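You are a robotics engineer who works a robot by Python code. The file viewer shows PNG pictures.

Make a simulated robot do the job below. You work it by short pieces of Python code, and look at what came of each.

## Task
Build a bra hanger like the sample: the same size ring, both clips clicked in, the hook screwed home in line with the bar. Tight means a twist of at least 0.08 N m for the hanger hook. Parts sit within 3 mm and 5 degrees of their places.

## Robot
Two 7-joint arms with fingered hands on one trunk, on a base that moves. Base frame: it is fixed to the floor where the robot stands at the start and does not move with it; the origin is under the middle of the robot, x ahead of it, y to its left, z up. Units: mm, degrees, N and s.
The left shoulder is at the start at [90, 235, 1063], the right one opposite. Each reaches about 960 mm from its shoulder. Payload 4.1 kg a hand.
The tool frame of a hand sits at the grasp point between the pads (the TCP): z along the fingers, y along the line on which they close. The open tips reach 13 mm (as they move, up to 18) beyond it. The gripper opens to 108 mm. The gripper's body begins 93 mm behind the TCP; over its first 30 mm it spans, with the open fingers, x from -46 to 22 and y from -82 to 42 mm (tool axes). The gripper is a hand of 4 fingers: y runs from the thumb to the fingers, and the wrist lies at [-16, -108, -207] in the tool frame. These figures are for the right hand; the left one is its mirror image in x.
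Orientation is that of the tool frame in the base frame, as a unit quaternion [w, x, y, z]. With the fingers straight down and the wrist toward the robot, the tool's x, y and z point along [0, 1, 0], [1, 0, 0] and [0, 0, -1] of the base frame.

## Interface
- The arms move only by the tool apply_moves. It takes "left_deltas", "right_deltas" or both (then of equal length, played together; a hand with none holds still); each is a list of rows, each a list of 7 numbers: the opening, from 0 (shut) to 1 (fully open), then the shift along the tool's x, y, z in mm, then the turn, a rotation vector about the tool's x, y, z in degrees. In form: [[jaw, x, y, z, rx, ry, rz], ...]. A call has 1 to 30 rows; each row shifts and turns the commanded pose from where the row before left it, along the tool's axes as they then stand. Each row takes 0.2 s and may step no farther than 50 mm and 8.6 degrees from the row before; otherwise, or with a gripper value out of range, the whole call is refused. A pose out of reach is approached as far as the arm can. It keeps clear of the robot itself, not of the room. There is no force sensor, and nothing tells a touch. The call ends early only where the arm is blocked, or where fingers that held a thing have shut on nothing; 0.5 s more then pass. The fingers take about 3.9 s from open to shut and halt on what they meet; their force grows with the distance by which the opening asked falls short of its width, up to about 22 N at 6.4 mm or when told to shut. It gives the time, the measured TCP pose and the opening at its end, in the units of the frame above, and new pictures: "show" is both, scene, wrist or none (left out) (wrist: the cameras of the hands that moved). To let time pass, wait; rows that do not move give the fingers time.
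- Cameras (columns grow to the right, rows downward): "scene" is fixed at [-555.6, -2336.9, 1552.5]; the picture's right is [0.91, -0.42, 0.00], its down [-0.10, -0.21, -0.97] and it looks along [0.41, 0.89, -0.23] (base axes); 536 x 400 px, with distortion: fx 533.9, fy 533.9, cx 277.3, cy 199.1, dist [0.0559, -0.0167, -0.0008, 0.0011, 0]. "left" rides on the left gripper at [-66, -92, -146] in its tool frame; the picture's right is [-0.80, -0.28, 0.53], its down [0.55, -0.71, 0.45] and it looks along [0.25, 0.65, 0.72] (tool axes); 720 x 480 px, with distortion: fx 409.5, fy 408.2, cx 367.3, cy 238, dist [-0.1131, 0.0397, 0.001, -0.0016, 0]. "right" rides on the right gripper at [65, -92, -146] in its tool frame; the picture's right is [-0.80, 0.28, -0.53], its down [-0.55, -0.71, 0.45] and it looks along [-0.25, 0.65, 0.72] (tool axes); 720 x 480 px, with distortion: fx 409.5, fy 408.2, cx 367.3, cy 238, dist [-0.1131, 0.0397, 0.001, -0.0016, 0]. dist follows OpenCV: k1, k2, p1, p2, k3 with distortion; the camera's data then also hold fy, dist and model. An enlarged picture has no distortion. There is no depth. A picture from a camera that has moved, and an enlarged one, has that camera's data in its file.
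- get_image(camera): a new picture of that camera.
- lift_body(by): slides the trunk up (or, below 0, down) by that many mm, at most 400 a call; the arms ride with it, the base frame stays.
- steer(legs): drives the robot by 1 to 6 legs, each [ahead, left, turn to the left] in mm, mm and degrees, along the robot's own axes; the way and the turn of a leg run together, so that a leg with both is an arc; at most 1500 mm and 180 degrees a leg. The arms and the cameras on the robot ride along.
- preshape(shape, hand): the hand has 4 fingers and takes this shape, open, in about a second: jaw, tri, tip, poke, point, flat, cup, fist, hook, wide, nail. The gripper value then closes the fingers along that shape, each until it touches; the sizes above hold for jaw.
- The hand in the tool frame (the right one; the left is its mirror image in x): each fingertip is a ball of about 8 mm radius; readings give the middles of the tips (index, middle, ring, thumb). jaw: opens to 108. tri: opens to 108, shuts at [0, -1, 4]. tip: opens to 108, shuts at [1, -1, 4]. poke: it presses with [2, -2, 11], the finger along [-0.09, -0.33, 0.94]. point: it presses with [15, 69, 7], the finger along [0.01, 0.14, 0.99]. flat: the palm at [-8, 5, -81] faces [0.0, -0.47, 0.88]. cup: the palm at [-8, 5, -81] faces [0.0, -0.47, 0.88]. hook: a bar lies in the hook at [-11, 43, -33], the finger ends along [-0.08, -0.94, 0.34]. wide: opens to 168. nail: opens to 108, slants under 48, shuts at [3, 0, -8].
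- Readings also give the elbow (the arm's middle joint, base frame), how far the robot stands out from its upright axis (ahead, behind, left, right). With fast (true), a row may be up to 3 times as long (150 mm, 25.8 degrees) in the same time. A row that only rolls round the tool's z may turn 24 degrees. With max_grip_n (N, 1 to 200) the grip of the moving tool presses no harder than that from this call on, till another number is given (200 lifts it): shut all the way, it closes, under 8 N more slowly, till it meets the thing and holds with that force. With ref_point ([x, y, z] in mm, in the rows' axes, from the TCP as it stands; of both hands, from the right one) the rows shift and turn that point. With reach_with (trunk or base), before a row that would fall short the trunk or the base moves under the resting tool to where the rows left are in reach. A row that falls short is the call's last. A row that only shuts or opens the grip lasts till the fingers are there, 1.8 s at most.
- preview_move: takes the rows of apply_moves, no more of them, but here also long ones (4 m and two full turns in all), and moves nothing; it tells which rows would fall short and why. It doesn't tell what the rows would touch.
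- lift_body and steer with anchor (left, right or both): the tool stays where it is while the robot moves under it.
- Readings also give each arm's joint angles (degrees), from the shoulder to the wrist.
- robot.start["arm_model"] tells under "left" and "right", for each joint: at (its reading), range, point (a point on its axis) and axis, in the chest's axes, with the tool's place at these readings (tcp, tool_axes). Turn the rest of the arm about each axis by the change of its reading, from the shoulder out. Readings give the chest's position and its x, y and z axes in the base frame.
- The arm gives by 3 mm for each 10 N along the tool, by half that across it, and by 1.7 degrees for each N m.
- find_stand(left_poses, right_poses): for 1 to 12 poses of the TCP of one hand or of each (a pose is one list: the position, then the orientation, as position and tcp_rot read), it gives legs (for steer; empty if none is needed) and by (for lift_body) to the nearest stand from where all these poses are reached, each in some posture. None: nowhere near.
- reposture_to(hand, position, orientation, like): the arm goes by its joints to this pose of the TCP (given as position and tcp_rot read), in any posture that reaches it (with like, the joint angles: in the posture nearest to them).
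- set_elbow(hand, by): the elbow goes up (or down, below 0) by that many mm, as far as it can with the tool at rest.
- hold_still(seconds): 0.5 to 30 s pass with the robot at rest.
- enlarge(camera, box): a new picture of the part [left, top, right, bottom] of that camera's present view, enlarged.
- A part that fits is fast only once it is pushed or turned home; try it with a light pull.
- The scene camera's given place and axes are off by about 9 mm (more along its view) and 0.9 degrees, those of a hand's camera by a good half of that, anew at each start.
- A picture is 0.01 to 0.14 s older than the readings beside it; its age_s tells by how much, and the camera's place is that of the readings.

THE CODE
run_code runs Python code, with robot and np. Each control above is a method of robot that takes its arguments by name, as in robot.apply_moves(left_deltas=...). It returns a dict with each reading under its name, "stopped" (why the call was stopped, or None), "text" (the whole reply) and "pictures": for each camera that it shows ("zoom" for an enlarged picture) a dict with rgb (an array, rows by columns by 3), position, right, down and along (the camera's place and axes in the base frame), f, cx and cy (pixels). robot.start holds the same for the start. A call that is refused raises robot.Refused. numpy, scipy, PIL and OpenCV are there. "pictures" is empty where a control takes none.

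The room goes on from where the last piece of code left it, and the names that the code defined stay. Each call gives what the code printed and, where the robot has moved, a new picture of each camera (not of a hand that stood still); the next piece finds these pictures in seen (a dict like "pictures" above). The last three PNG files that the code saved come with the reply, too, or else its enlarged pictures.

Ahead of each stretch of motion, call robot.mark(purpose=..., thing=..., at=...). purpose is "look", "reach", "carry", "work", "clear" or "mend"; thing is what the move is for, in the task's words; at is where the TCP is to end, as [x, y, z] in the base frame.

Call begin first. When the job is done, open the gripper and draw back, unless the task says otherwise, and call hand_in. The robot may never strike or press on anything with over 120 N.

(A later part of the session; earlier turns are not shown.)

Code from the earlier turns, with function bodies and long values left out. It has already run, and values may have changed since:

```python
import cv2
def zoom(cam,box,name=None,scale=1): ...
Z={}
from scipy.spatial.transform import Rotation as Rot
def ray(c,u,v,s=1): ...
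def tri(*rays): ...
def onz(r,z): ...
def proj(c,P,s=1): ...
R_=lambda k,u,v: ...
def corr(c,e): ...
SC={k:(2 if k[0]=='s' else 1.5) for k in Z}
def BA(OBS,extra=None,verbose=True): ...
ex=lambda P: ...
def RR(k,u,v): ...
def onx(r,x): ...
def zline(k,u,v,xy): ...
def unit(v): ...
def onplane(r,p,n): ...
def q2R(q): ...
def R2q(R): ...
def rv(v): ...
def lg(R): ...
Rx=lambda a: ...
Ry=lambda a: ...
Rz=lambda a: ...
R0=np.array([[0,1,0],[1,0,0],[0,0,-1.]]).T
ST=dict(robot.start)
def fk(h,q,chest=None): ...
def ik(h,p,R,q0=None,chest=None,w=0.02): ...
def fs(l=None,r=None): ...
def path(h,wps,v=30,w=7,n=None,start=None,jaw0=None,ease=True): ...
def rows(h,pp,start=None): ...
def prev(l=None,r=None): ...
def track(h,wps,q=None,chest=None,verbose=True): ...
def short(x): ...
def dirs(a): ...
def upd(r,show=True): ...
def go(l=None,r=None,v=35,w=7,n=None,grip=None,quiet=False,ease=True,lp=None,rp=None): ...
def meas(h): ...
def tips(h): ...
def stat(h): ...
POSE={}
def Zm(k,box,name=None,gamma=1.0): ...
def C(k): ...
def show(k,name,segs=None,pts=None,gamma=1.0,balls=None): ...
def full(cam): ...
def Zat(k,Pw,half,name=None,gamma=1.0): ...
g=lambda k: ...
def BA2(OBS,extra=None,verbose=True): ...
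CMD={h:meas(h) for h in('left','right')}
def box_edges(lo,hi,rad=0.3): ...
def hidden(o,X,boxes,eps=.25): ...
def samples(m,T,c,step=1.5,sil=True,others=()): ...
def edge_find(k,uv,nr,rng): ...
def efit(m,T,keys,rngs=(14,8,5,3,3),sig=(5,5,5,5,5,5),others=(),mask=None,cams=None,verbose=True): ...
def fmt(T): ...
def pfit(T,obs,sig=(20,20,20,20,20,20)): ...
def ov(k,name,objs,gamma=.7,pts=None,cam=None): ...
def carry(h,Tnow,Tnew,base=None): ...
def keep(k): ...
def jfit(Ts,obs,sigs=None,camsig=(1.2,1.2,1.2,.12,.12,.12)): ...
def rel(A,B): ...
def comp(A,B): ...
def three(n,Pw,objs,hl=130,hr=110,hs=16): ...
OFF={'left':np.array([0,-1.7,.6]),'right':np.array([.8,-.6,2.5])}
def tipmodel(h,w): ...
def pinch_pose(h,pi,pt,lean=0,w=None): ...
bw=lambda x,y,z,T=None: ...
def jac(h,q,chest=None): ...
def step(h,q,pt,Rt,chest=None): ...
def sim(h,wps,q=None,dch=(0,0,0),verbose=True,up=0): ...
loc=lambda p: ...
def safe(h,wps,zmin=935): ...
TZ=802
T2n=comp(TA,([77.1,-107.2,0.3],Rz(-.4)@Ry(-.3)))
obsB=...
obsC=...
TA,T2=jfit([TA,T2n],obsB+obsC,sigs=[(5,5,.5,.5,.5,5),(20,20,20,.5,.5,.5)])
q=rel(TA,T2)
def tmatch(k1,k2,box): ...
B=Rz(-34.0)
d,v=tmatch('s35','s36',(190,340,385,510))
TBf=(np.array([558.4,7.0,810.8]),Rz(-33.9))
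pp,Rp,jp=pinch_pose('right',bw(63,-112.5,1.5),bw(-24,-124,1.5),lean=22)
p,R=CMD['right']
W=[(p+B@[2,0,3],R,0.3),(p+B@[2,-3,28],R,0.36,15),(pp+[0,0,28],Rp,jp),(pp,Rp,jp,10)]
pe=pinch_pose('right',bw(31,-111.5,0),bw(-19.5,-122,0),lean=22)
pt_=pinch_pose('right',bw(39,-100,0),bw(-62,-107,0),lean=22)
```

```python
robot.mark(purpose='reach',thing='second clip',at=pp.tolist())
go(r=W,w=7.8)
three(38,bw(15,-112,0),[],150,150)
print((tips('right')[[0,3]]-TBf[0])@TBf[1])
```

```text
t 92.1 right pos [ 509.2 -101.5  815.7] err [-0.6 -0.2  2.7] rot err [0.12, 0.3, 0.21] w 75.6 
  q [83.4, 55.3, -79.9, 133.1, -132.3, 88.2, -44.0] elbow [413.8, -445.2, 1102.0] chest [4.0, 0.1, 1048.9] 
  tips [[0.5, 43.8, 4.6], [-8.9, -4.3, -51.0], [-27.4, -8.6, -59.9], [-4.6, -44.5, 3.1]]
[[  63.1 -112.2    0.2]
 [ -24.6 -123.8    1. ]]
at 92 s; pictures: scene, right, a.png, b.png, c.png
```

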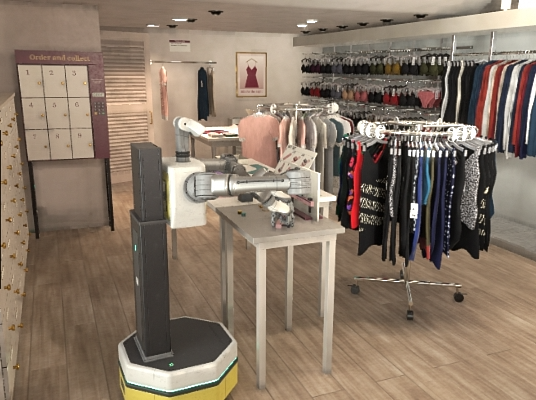

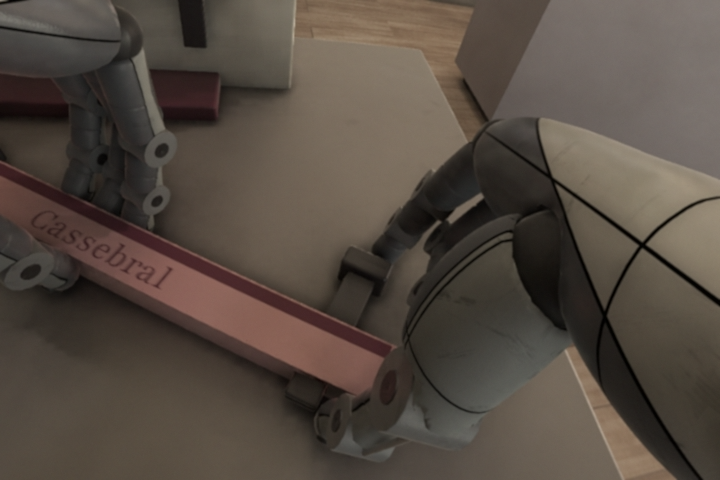

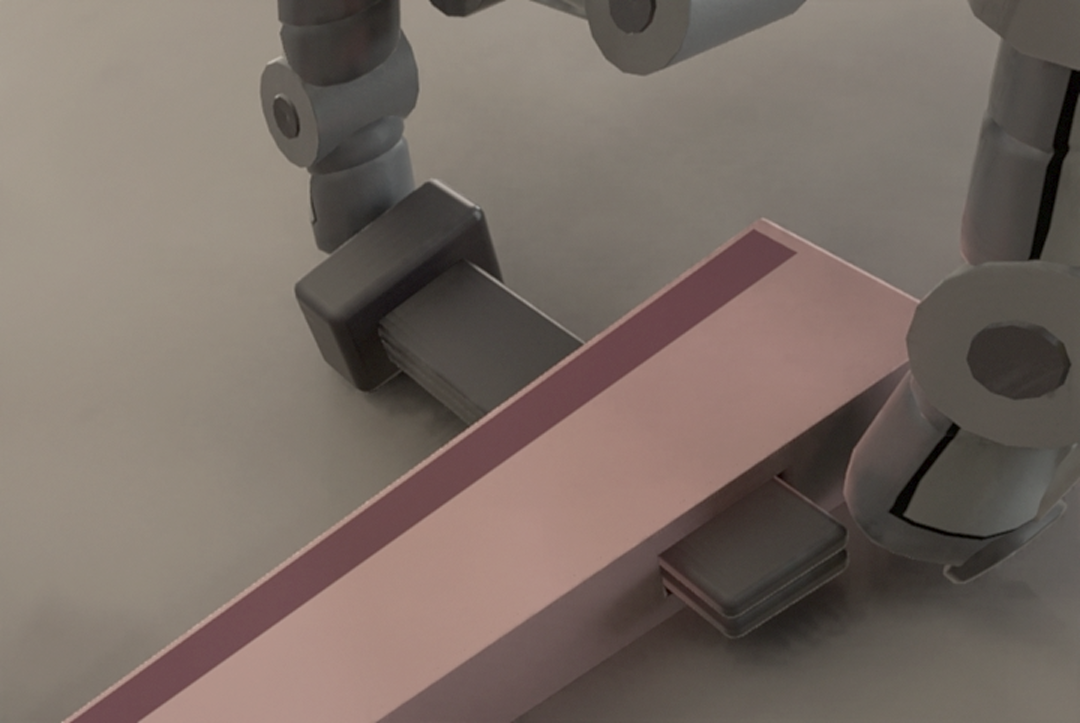

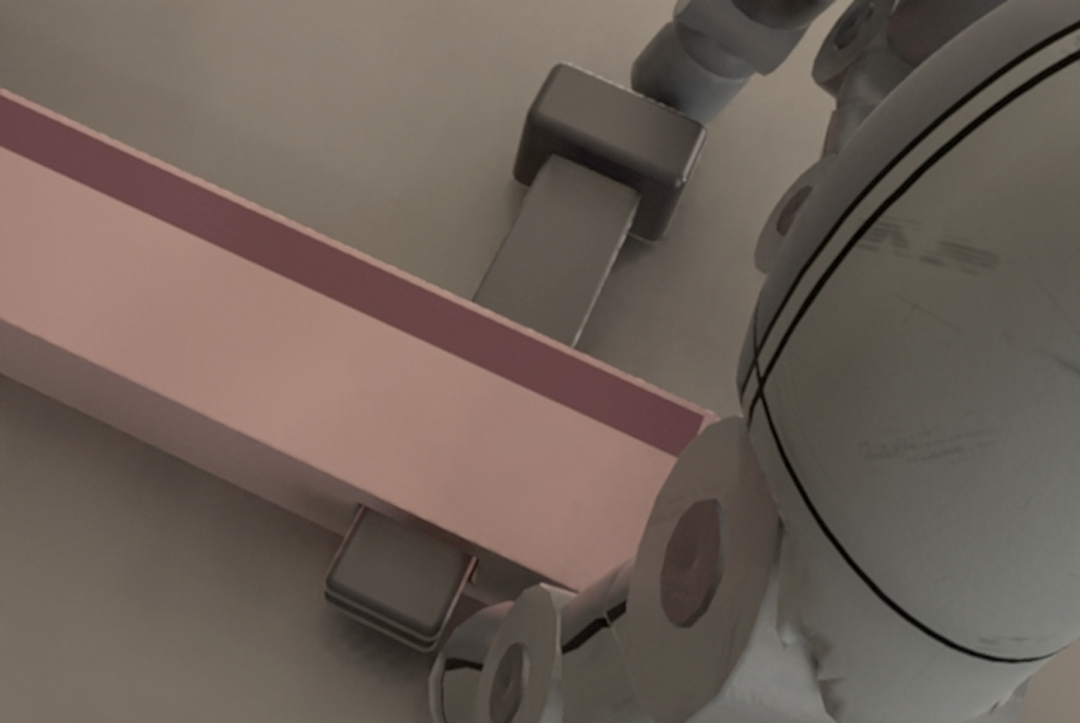

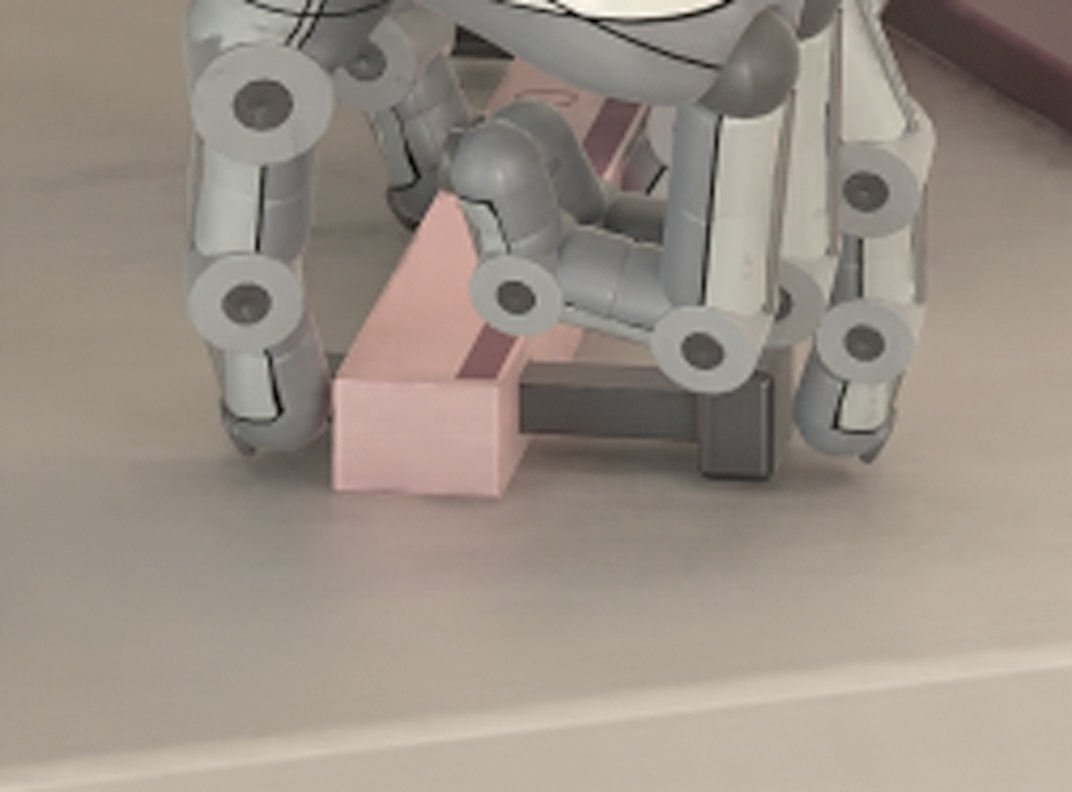

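```python
pl=[]
for xi,xt in[(60,-21.5),(56,-20.3),(51,-20),(46,-20),(41,-20),(36,-20),(31,-19.5)]:
    pl.append(pinch_pose('right',bw(xi,-112.3,0),bw(xt,-123.3,-0.5),lean=22))
pl.append((pl[-1][0],pl[-1][1],0.2))
robot.mark(purpose='work',thing='second clip',at=pl[-1][0].tolist())
go(rp=pl,grip=200)
three(39,bw(0,-112,0),[],130,130)
print((tips('right')[[0,3]]-TBf[0])@TBf[1])
```

```text
t 95.0 right pos [498.  -95.8 813.9] err [ 0.  -1.5  3.1] rot err [-0.16, 0.38, -0.88] w 33.5 
  q [83.4, 55.0, -80.3, 135.5, -134.2, 88.0, -44.9] elbow [413.4, -442.7, 1099.1] chest [3.9, -0.1, 1048.9] 
  tips [[2.8, 24.5, 3.7], [-9.4, -3.3, -60.3], [-26.1, -6.0, -69.1], [-1.9, -24.1, 3.3]]
[[  30.9 -111.7    0.9]
 [ -16.6 -122.9   -0.8]]
at 98 s; pictures: scene, right, a.png, b.png, c.png
```

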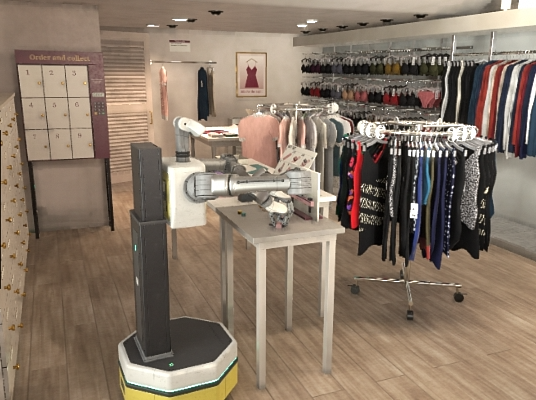

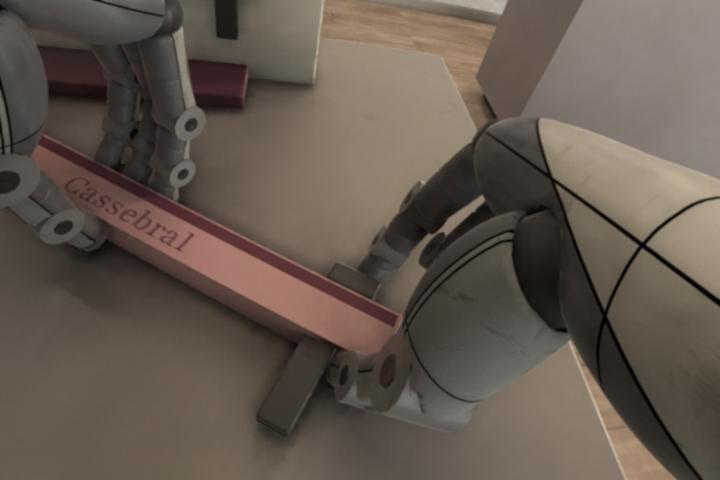

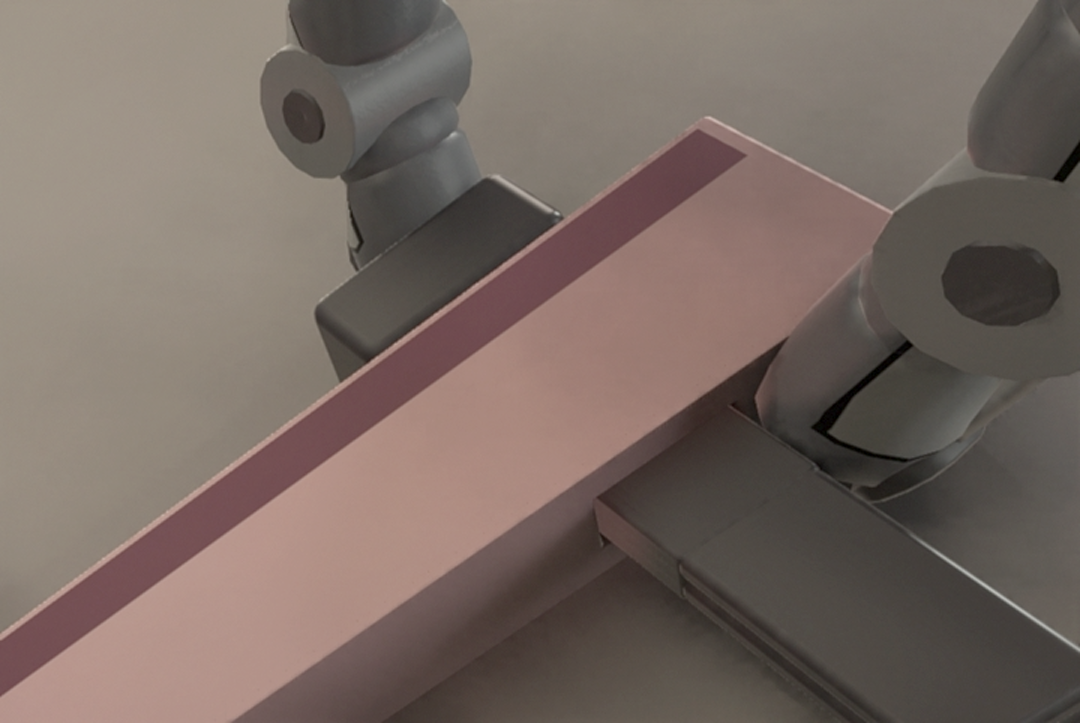

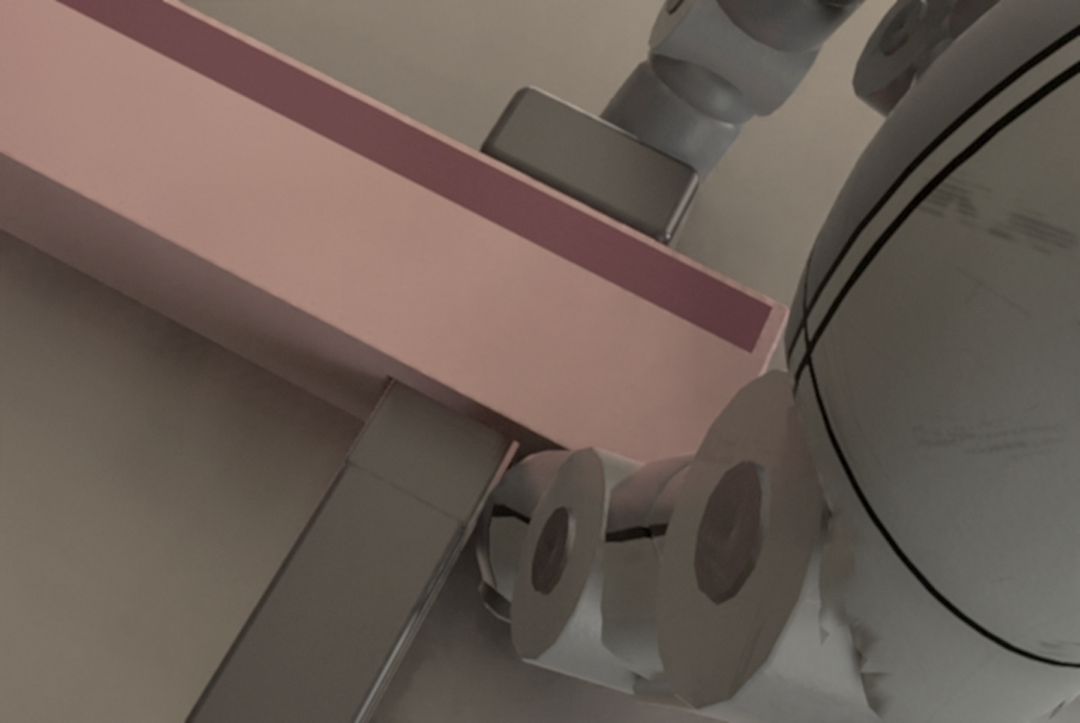

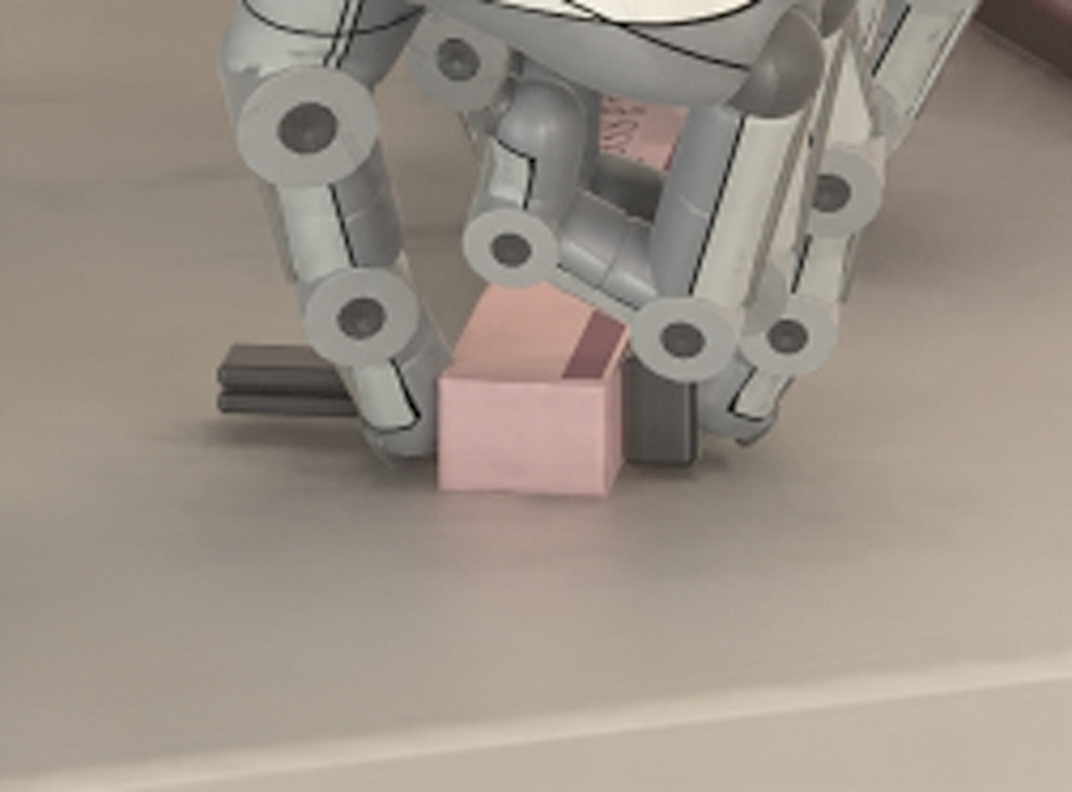

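```python
robot.mark(purpose='work',thing='second clip',at=bw(0,-104,4).tolist())
pl=[]
for xi,yi,xt,yt,ln in[(33,112,-24,124,22),(35,111,-30,125,22),(36,110,-37,125,23),(37,109,-44,125,23),(38,108,-51,125,24),(39,106,-57,123,24),(39,104,-61,119,25),(39,102,-62,113,25),(39,100,-61,107.5,25),(42,100,-58,107,25),(45,100,-55,107,25),(48,100,-52,107,25),(51,100,-49,107,25)]:
    pl.append(pinch_pose('right',bw(xi,-yi,0.5),bw(xt,-yt,-0.7),lean=ln))
go(rp=pl)
three(40,bw(-5,-112,0),[],150,0)
print((tips('right')[[0,3]]-TBf[0])@TBf[1])
```

```text
t 101.6 right pos [499.3 -79.  815. ] err [-3.4 -0.3  3.4] rot err [-0.35, 0.71, 0.54] w 89.3 
  q [82.5, 50.0, -78.7, 134.1, -134.2, 94.4, -37.0] elbow [427.3, -417.8, 1084.8] chest [3.9, 0.2, 1048.8] 
  tips [[0.5, 50.6, 4.9], [-8.6, -3.8, -51.8], [-26.8, -7.3, -60.5], [-5.7, -54.8, 1.9]]
[[  49.4 -101.    -0.6]
 [ -55.8 -109.7    0.7]]
at 102 s; pictures: scene, right, a.png, c.png
```

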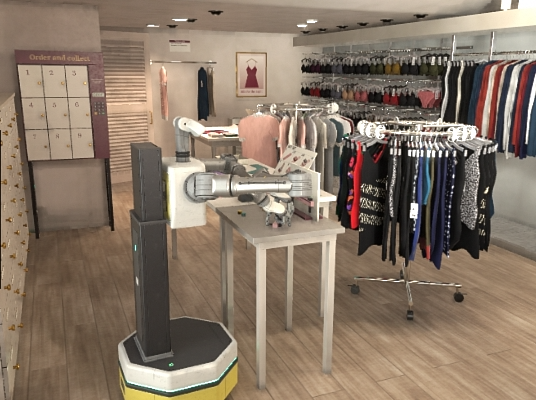

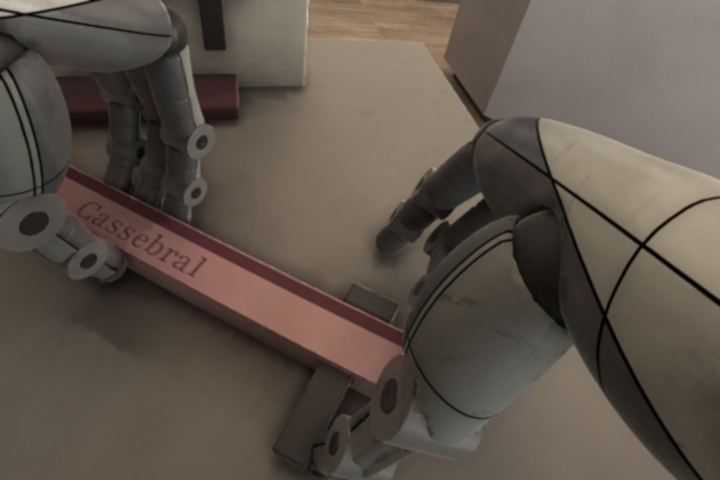

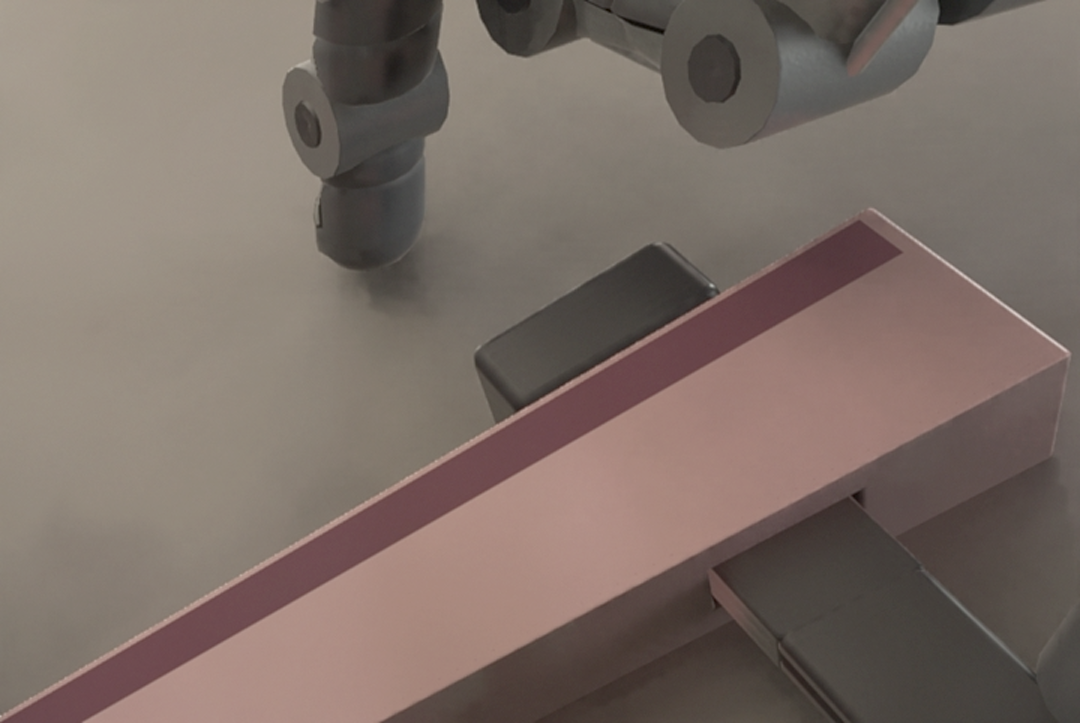

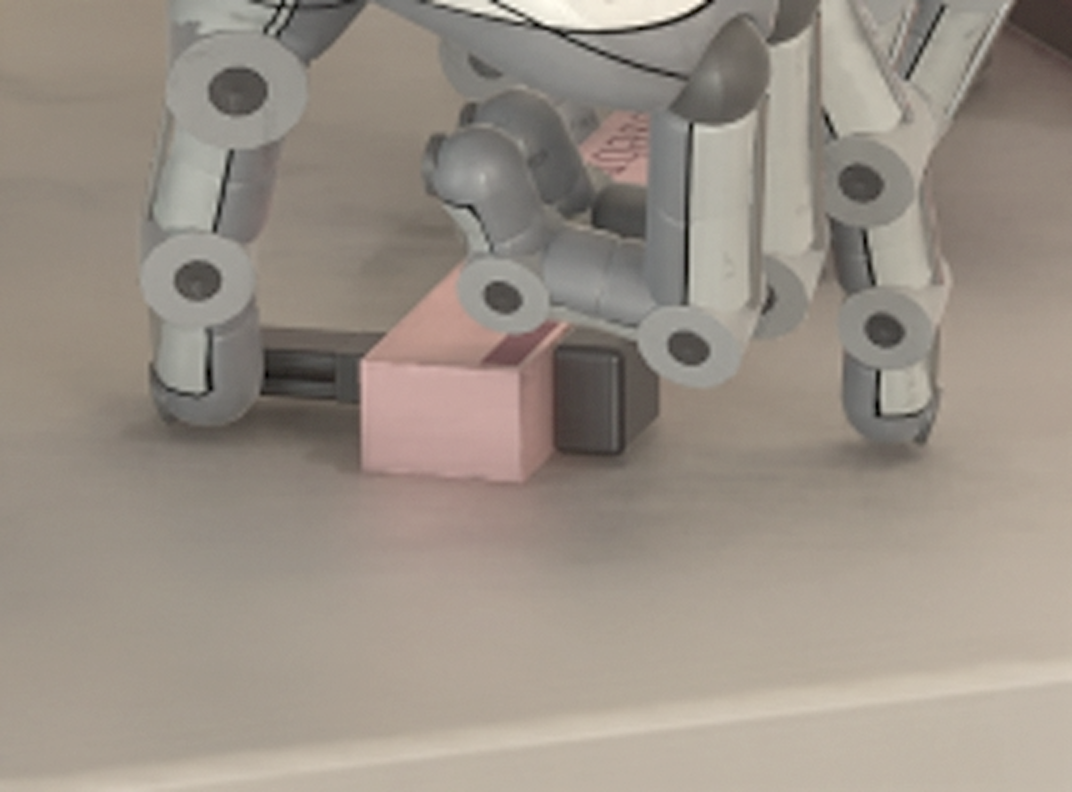

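```python
robot.mark(purpose='mend',thing='second clip',at=bw(-8,-112,4).tolist())
stat('left')
pl=[pinch_pose('right',bw(xi,-yi,1),bw(xt,-yt,0),lean=25) for xi,yi,xt,yt in[(49,101,-51,114),(46,102,-55,122),(43,103,-60,128)]]
go(rp=pl);stat('left')
three(41,bw(-15,-112,0),[],150,170)
print((tips('right')[[0,3]]-TBf[0])@TBf[1])
```

```text
t 101.6 left pos [569.3  14.7 813.4] err [3.9 1.1 1.2] rot err [0.43, -0.2, 0.18] w 17.4 
  q [73.9, 49.7, -80.0, 128.1, 42.7, -63.5, 67.5] elbow [419.9, 432.8, 1033.5] chest [3.9, 0.2, 1048.8] 
  tips [[-8.9, 12.8, 4.3], [10.6, 14.7, 5.1], [27.4, 14.9, -0.1], [0.9, -23.3, 2.6]]
t 103.5 right pos [488.  -82.5 816.1] err [-0.1  0.6  3.8] rot err [0.19, 0.41, -0.02] w 92.9 
  q [82.1, 55.3, -79.1, 137.3, -135.7, 85.8, -44.0] elbow [409.7, -447.5, 1094.5] chest [4.1, 0.3, 1048.8] 
  tips [[0.1, 52.8, 4.8], [-8.8, -4.3, -50.6], [-26.8, -7.3, -60.5], [-5.9, -52.8, 3.3]]
t 103.5 left pos [567.4  14.6 814. ] err [2.  1.  1.8] rot err [0.23, -0.04, 0.18] w 18.3 
  q [73.9, 49.6, -80.0, 128.2, 42.6, -63.7, 67.7] elbow [419.9, 432.8, 1033.5] chest [4.1, 0.3, 1048.8] 
  tips [[-8.9, 14.3, 4.2], [10.6, 14.7, 5.1], [26.5, 14.4, -0.3], [0.9, -23.3, 2.6]]
[[  43.  -102.2    0.3]
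 [ -59.9 -126.7    0.5]]
at 103 s; pictures: scene, right, a.png, b.png, c.png
```

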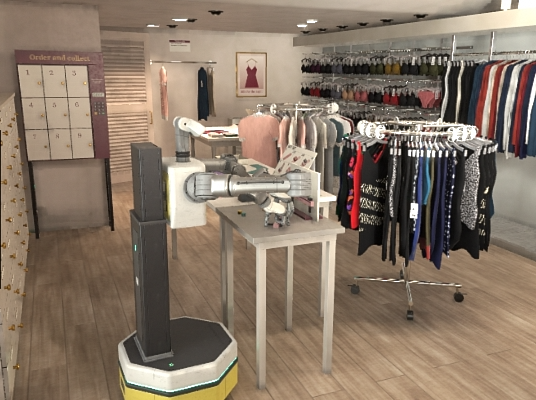

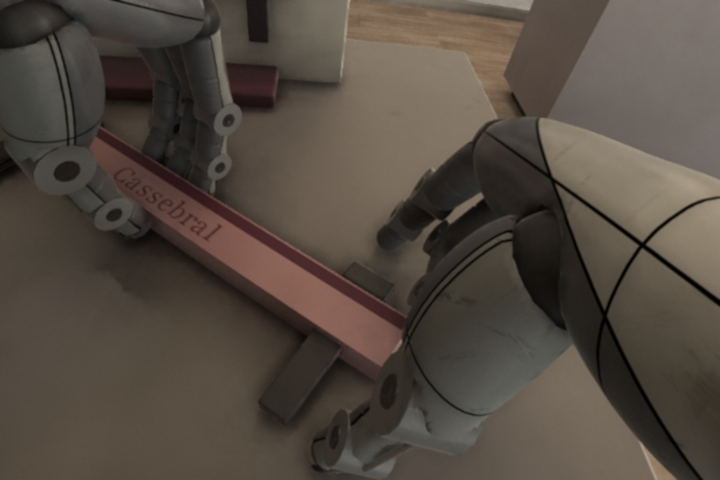

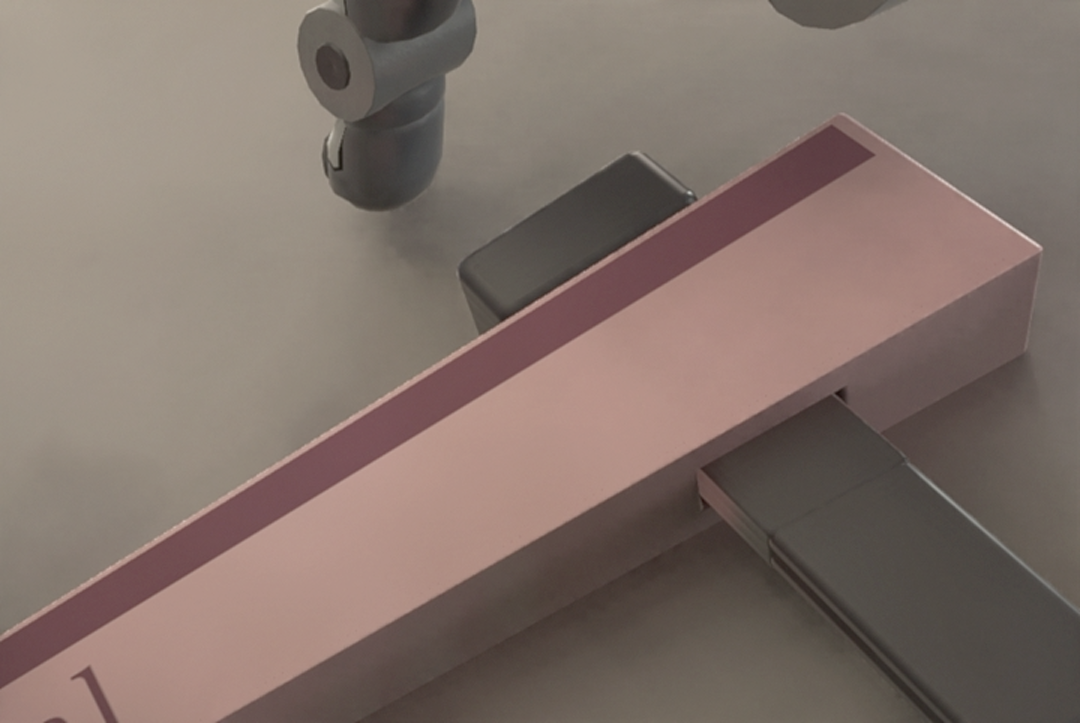

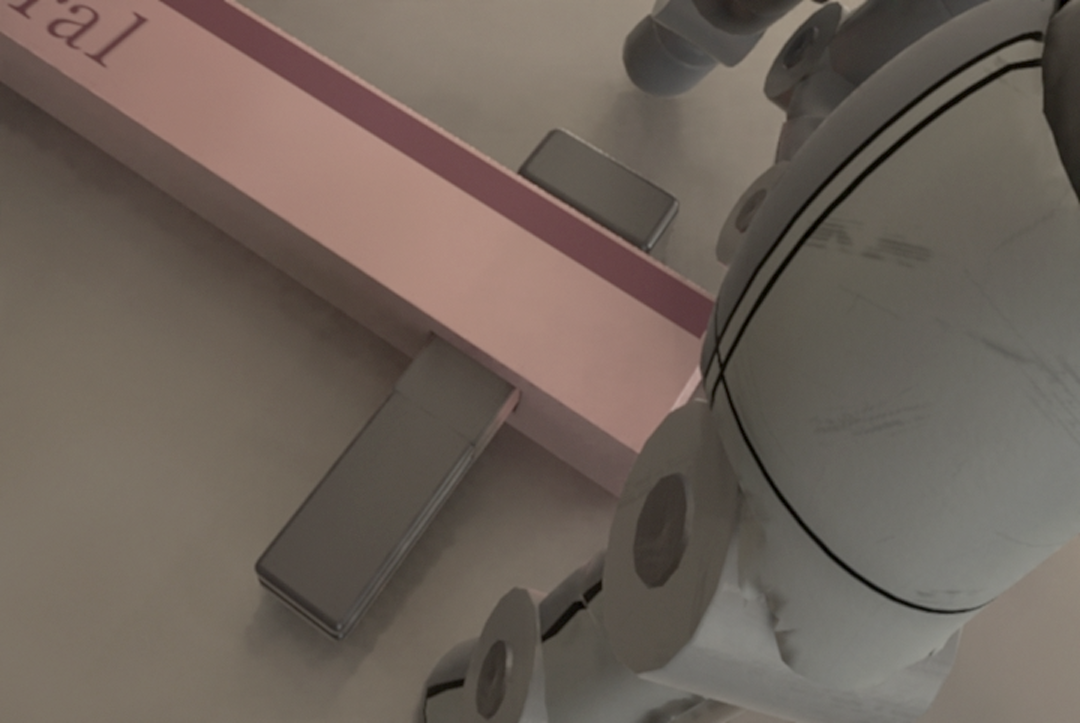

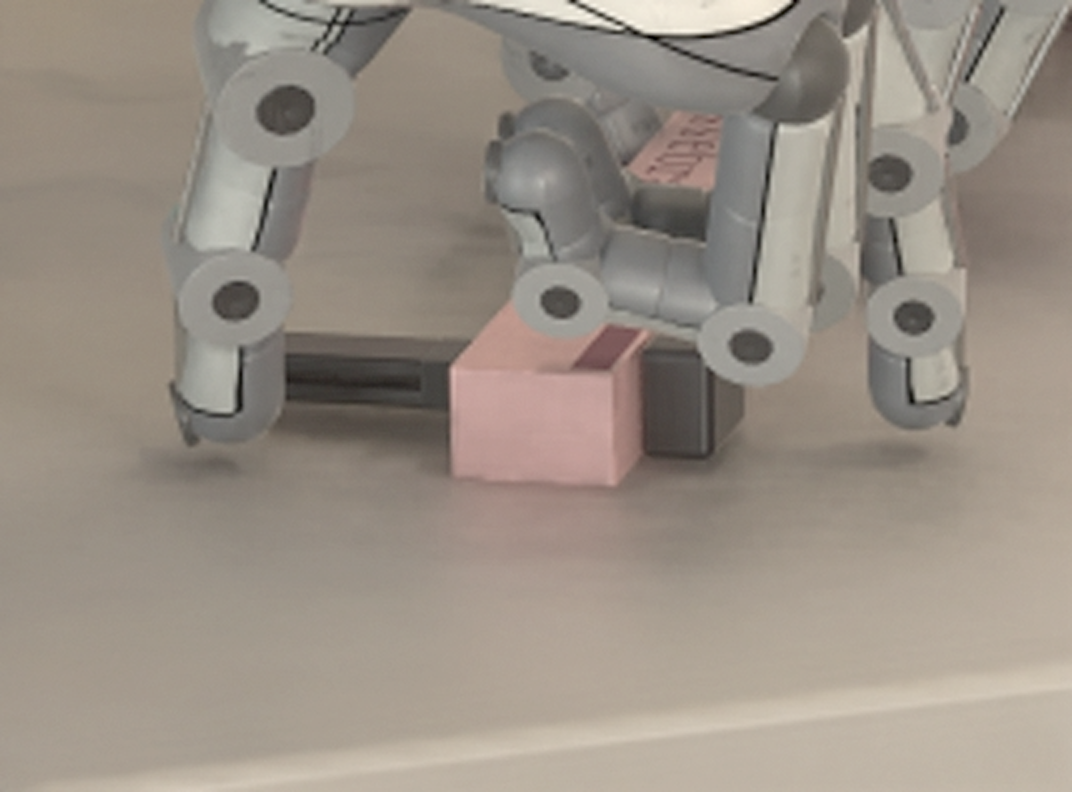

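```python
TBf,T2=jfit([TBf,comp(TBf,([12.8,-106.8,0],np.eye(3)))],[(0,'l41','Rtf',840,111),(0,'l41','Rbf',1043,248),(0,'l41','Rbb',1027,348),(0,'s41','Rbf',451,366),(0,'s41','Rtf',614,373),(0,'s41','Rbb',451,477),(0,'s41','Rtb',614,487),(0,'l41',(-22.2,-100.1,3.8),769,539),(0,'l41',(-22.2,-113.5,3.8),906,458),(0,'r41',(-22.2,-100.1,3.8),396,386),(0,'r41',(-22.2,-113.5,3.8),475,444),(0,'r41',(-49.4,-100.3,3.5),255,567),(0,'r41',(-49.4,-113.3,3.5),339,630),(1,'r41','tl',255,567),(1,'r41','tr',339,630),(1,'l41','ml',769,539),(1,'l41','mr',906,458),(1,'r41','ml',396,386),(1,'r41','mr',475,444)],sigs=[(5,5,.5,.5,.5,8),(20,20,1,1,1,9)])
pl=[pinch_pose('right',bw(xi,-yi,1),bw(xt,-yt,-0.8),lean=27) for xi,yi,xt,yt in[(45,93,-58,128),(41,86,-62,120),(40,80,-62,112),(40,76,-61,107),(43,76,-58,107),(46,76,-55,107),(49,76,-52,107),(52,76,-49,107),(54,76,-47,107)]]
cl_=full('left')['position']
print((tips('right')[[0,3]]-TBf[0])@TBf[1],[round(np.linalg.norm(a+OFF['right']+b@[65,-92,-146]-cl_)) for a,b,_ in pl],'before',np.linalg.norm(Z['l40']['position']-(POSE['l40']['right'][0]+POSE['l40']['right'][1]@[65,-92,-146])))
```

```text
res [('l41', 'Rbb', [1.0, 3.7]), ('l41', (-22.2, -100.1, 3.8), [-0.4, -4.1]), ('r41', 'ml', [-3.1, 2.5])] rms 0.82
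p [557.78, 8.67, 810.73] yaw,pitch,roll [-38.36, -0.9, -0.61]
p [501.61, -82.83, 811.4] yaw,pitch,roll [-38.16, -0.19, -0.53]
rel p [12.74, -106.61, -0.66] yaw,pitch,roll [0.21, 0.7, 0.09] sd [0.23, 0.38, 0.54, 0.48, 0.79, 1.03]
[[  52.4  -99.5   -1.5]
 [ -48.3 -131.9   -0. ]] [85, 78, 70, 65, 65, 64, 64, 64, 64] before 61.00674431020104
at 103 s; pictures: none, as the robot has not moved
```

```python
robot.mark(purpose='work',thing='second clip',at=pl[-1][0].tolist())
go(rp=pl);stat('left')
three(42,bw(-5,-112,0),[],150,0)
print((tips('right')[[0,3]]-TBf[0])@TBf[1])
```

```text
t 105.8 right pos [503.8 -64.3 815.3] err [-1.   0.   2.4] rot err [-0.35, 0.34, 0.25] w 92.8 
  q [81.9, 52.2, -78.6, 134.6, -137.7, 86.7, -43.1] elbow [418.5, -432.6, 1085.5] chest [4.0, 0.4, 1048.9] 
  tips [[0.0, 53.2, 3.9], [-8.8, -4.3, -50.6], [-26.8, -7.3, -60.5], [-6.1, -54.1, 2.4]]
t 105.8 left pos [567.1  14.7 813.9] err [1.7 1.1 1.7] rot err [0.28, -0.14, 0.18] w 18.8 
  q [73.9, 49.6, -79.9, 128.2, 42.6, -63.7, 67.8] elbow [417.5, 432.1, 1033.6] chest [4.0, 0.4, 1048.9] 
  tips [[-7.9, 14.8, 4.0], [10.1, 15.2, 3.2], [26.9, 13.7, 0.0], [1.2, -21.5, 2.6]]
[[  54.2  -76.3   -0.1]
 [ -48.5 -107.9   -1.2]]
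at 106 s; pictures: scene, right, a.png, c.png
```

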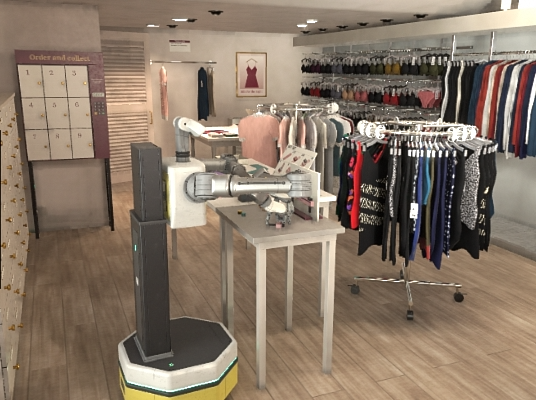

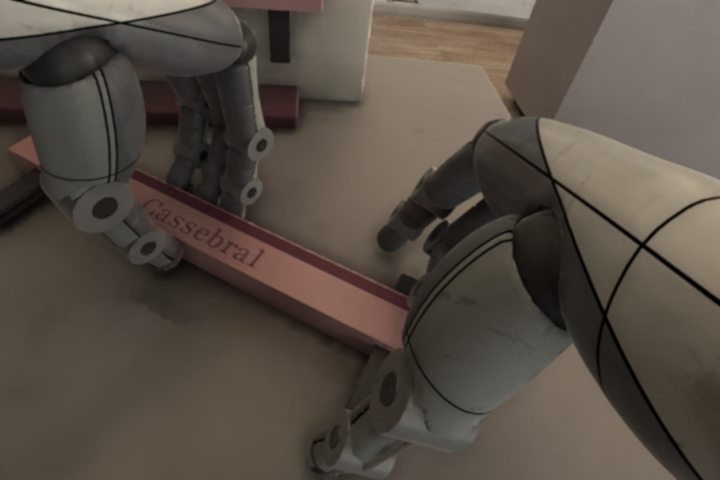

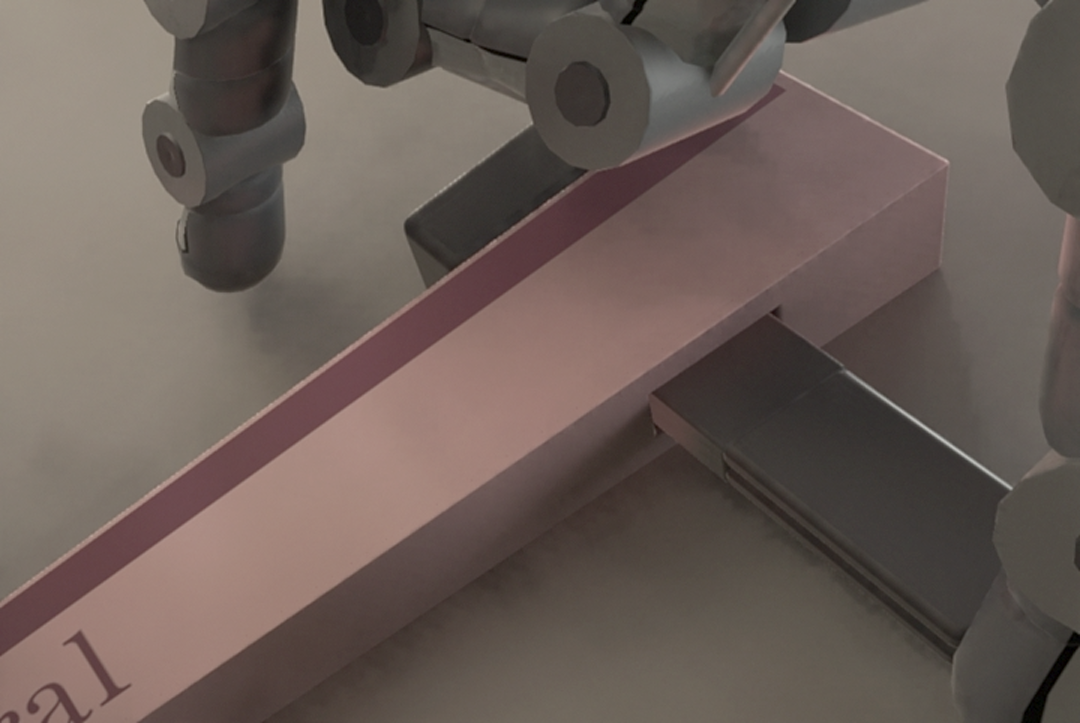

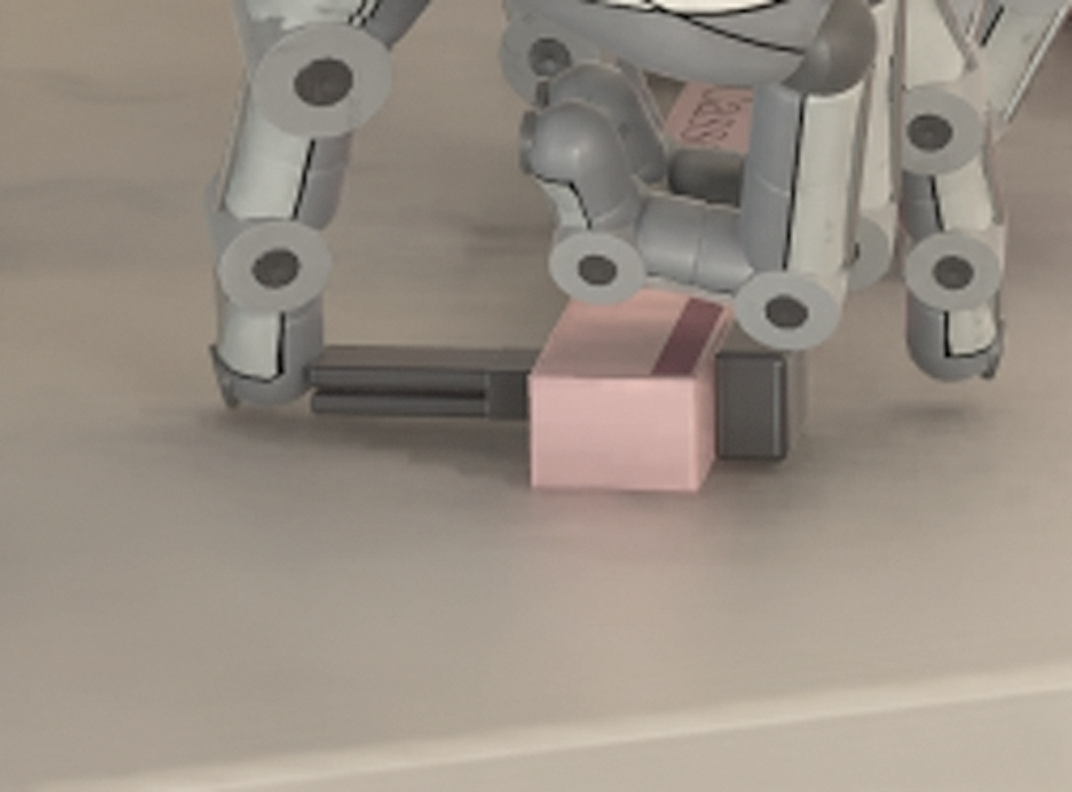

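```python
keep('lf')
TBf,=jfit([(TBf[0],Rz(-34))],[(0,'l42','Rbf',949,161),(0,'l42','Rbb',942,267),(0,'s42','Rbf',531,374),(0,'s42','Rtf',696,379),(0,'s42','Rbb',531,486),(0,'s42','Rtb',696,491),(0,'l42',(-22.2,-100.1,3.8),724,451),(0,'l42',(-22.2,-113.5,3.8),846,368),(0,'lf','Ltf',180,427),(0,'lf','Lbf',182,474)],sigs=[(5,5,.5,.5,.5,8)])
TBf=(TBf[0],Rz(Rot.from_matrix(TBf[1]).as_euler('ZYX',degrees=True)[0]))
GL=rel(TBf,CMD['left'])
def hang(foot,yaw,tilt,lift=0):
    R=Rz(yaw)@Ry(-tilt);return np.array([foot[0],foot[1],TZ+lift])-R@[-49.8,106.8,-3.75],R
def GRt(lean=15,Y=-97,X=4): return np.array([X,Y,0.]),Ry(90)@Rx(lean)@R0
print(GRt()[1], fmt(GL))
DCH=(0,0,130);foot=(522,45)
for yaw in(-10,-20):
    H=hang(foot,yaw,45);U=hang(foot,12,90)
    print('yaw',yaw,H[0],U[0])
    hk=Rz(7)@Rx(43)@R0
    ins=lambda y:(U[0]+[0,0,50],Rz(y)@Rx(-52)@R0)
    sim('left',[comp(H,GL),comp(comp(H,GL),([0,0,-60],np.eye(3))),([440,120,900],Rz(-60)@R0),([409,163,814],Rz(-80)@R0),(U[0]+[0,0,25],Rz(-25)@R0),([556,262,812],hk),ins(5),ins(-65),(U[0]+[0,0,90],Rz(-10)@R0),(U[0]+[0,0,90],Rz(-90)@R0),(U[0]+[0,0,90],Rz(-170)@R0)],dch=DCH)
    sim('right',[(CMD['right'][0]+[0,-30,60],CMD['right'][1]),comp(comp(H,GRt()),([0,0,-40],np.eye(3))),comp(H,GRt()),comp(U,GRt())],dch=DCH)
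```

```text
res [('l42', 'Rbf', [1.5, 3.4]), ('l42', (-22.2, -100.1, 3.8), [-1.6, -4.3]), ('lf', 'Lbf', [-0.7, 2.6])] rms 0.88
p [559.93, 6.65, 810.46] yaw,pitch,roll [-33.88, -0.7, -0.59]
[[ 0.3  0.  -1. ]
 [ 1.   0.   0.3]
 [ 0.  -1.  -0. ]] p [0.65, 8.78, 1.79] yaw,pitch,roll [86.68, 0.0, 178.0]
yaw -10 [535.5 -65.8 839.9] [540.5 -60.2 851.8]
left start [ 61.  44. -86. 119.  26. -58.  68.] elbow [ 402.  424. 1069.]
  [536. -57. 842.] [ 39.  24. -88. 108. -46. -83.  94.] err 0 elbow [328. 338. 905.] min z 905 wrist [319.   4. 904.]
  [493. -49. 883.] [ 38.  24. -89. 119. -47. -91.  87.] err 0 elbow [323. 339. 901.] min z 901 wrist [276.  12. 945.]
  [440 120 900] [  98.   68. -131.  140.   11.  -25.   79.] err 3 elbow [ 353.  496. 1302.] min z 908 wrist [ 400.  222. 1107.]
  [409 163 814] [  87.   68. -134.  130.   -2.   -8.   64.] err 0 elbow [ 347.  516. 1247.] min z 1247 wrist [ 406.  272. 1021.]
  [541. -60. 877.] [  93.   34. -109.  122.   34.  -60.  107.] err 0 elbow [ 467.  305. 1236.] min z 1228 wrist [ 449.    0. 1084.]
  [556 262 812] [  93.   38. -132.  122.   45.  -91.  111.] err 0 elbow [ 457.  346. 1232.] min z 1232 wrist [464. 120. 974.]
  [541. -60. 902.] [ 63.  46. -95. 123.  -8. -51. 156.] err 0 elbow [ 401.  433. 1082.] min z 1082 wrist [ 418.  103. 1016.]
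  [541. -60. 902.] [  79.   36. -105.   76.   -5.   48.  133.] err 0 elbow [ 455.  350. 1150.] min z 1088 wrist [ 652.  111. 1016.]
  [541. -60. 942.] [ 138.   13. -145.  122.   32.  -29.  163.] err 0 elbow [ 361.  108. 1453.] min z 1162 wrist [ 437.  -25. 1149.]
  [541. -60. 942.] [ 106.   38. -121.   97.  -21.   21.  114.] err 0 elbow [ 447.  313. 1323.] min z 1323 wrist [ 557.   48. 1149.]
  [541. -60. 942.] [ 100.   20. -111.   61.  -29.   85.   52.] err 0 elbow [ 472.  207. 1251.] min z 1251 wrist [ 650.  -57. 1149.]
right start [  69.   46.  -88.  128. -157.   83.  -40.] elbow [ 419. -420. 1122.]
  [505. -94. 873.] [  74.   54.  -85.  133. -150.   81.  -42.] err 0 elbow [ 404. -455. 1171.] min z 1130 wrist [ 359. -147. 1048.]
  [ 547. -177.  870.] [  77.   61.  -93.   87.  -71.   62. -125.] err 0 elbow [ 383. -483. 1201.] min z 1182 wrist [ 595. -256. 1085.]
  [ 521. -162.  843.] [  76.   60.  -94.   91.  -75.   58. -121.] err 0 elbow [ 384. -482. 1190.] min z 1190 wrist [ 570. -241. 1058.]
  [ 561. -155.  856.] [  76.   67.  -91.  113. -128.   37. -103.] err 0 elbow [ 354. -513. 1214.] min z 1194 wrist [ 469. -245. 1051.]
yaw -20 [516.1 -66.5 839.9] [540.5 -60.2 851.8]
left start [ 61.  44. -86. 119.  26. -58.  68.] elbow [ 402.  424. 1069.]
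  [518. -58. 842.] [ 35.  29. -85. 112. -50. -70.  92.] err 0 elbow [305. 373. 901.] min z 901 wrist [315.  40. 904.]
  [477. -43. 883.] [ 34.  30. -86. 123. -49. -76.  85.] err 0 elbow [297. 385. 900.] min z 900 wrist [274.  55. 945.]
  [440 120 900] [  96.   68. -129.  141.   13.  -26.   76.] err 3 elbow [ 351.  500. 1295.] min z 910 wrist [ 400.  222. 1107.]
  [409 163 814] [  86.   69. -133.  131.    2.   -9.   60.] err 0 elbow [ 346.  518. 1245.] min z 1245 wrist [ 406.  272. 1021.]
  [541. -60. 877.] [  91.   34. -107.  122.   34.  -61.  105.] err 0 elbow [ 467.  311. 1224.] min z 1218 wrist [ 449.    0. 1084.]
  [556 262 812] [  91.   40. -129.  122.   44.  -93.  109.] err 0 elbow [ 455.  357. 1221.] min z 1221 wrist [464. 120. 974.]
  [541. -60. 902.] [ 61.  46. -93. 123.  -8. -51. 153.] err 0 elbow [ 396.  435. 1072.] min z 1072 wrist [ 418.  103. 1016.]
  [541. -60. 902.] [  81.   36. -108.   77.   -2.   48.  131.] err 0 elbow [ 456.  347. 1158.] min z 1079 wrist [ 652.  111. 1016.]
  [541. -60. 942.] [ 138.   13. -145.  122.   32.  -29.  163.] err 0 elbow [ 361.  108. 1453.] min z 1170 wrist [ 437.  -25. 1149.]
  [541. -60. 942.] [ 106.   38. -121.   97.  -21.   21.  114.] err 0 elbow [ 447.  313. 1323.] min z 1323 wrist [ 557.   48. 1149.]
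  [541. -60. 942.] [ 100.   20. -111.   61.  -29.   85.   52.] err 0 elbow [ 472.  207. 1251.] min z 1251 wrist [ 650.  -57. 1149.]
right start [  69.   46.  -88.  128. -157.   83.  -40.] elbow [ 419. -420. 1122.]
  [505. -94. 873.] [  74.   54.  -85.  133. -150.   81.  -42.] err 0 elbow [ 404. -455. 1171.] min z 1130 wrist [ 359. -147. 1048.]
  [ 508. -178.  870.] [  76.   66.  -92.   98.  -77.   58. -109.] err 0 elbow [ 357. -511. 1208.] min z 1181 wrist [ 542. -264. 1085.]
  [ 486. -159.  843.] [  74.   64.  -94.  101.  -81.   54. -104.] err 0 elbow [ 364. -504. 1195.] min z 1195 wrist [ 520. -245. 1058.]
  [ 561. -155.  856.] [  76.   67.  -91.  113. -128.   37. -104.] err 0 elbow [ 354. -513. 1213.] min z 1198 wrist [ 469. -245. 1051.]
at 106 s; pictures: none, as the robot has not moved
```

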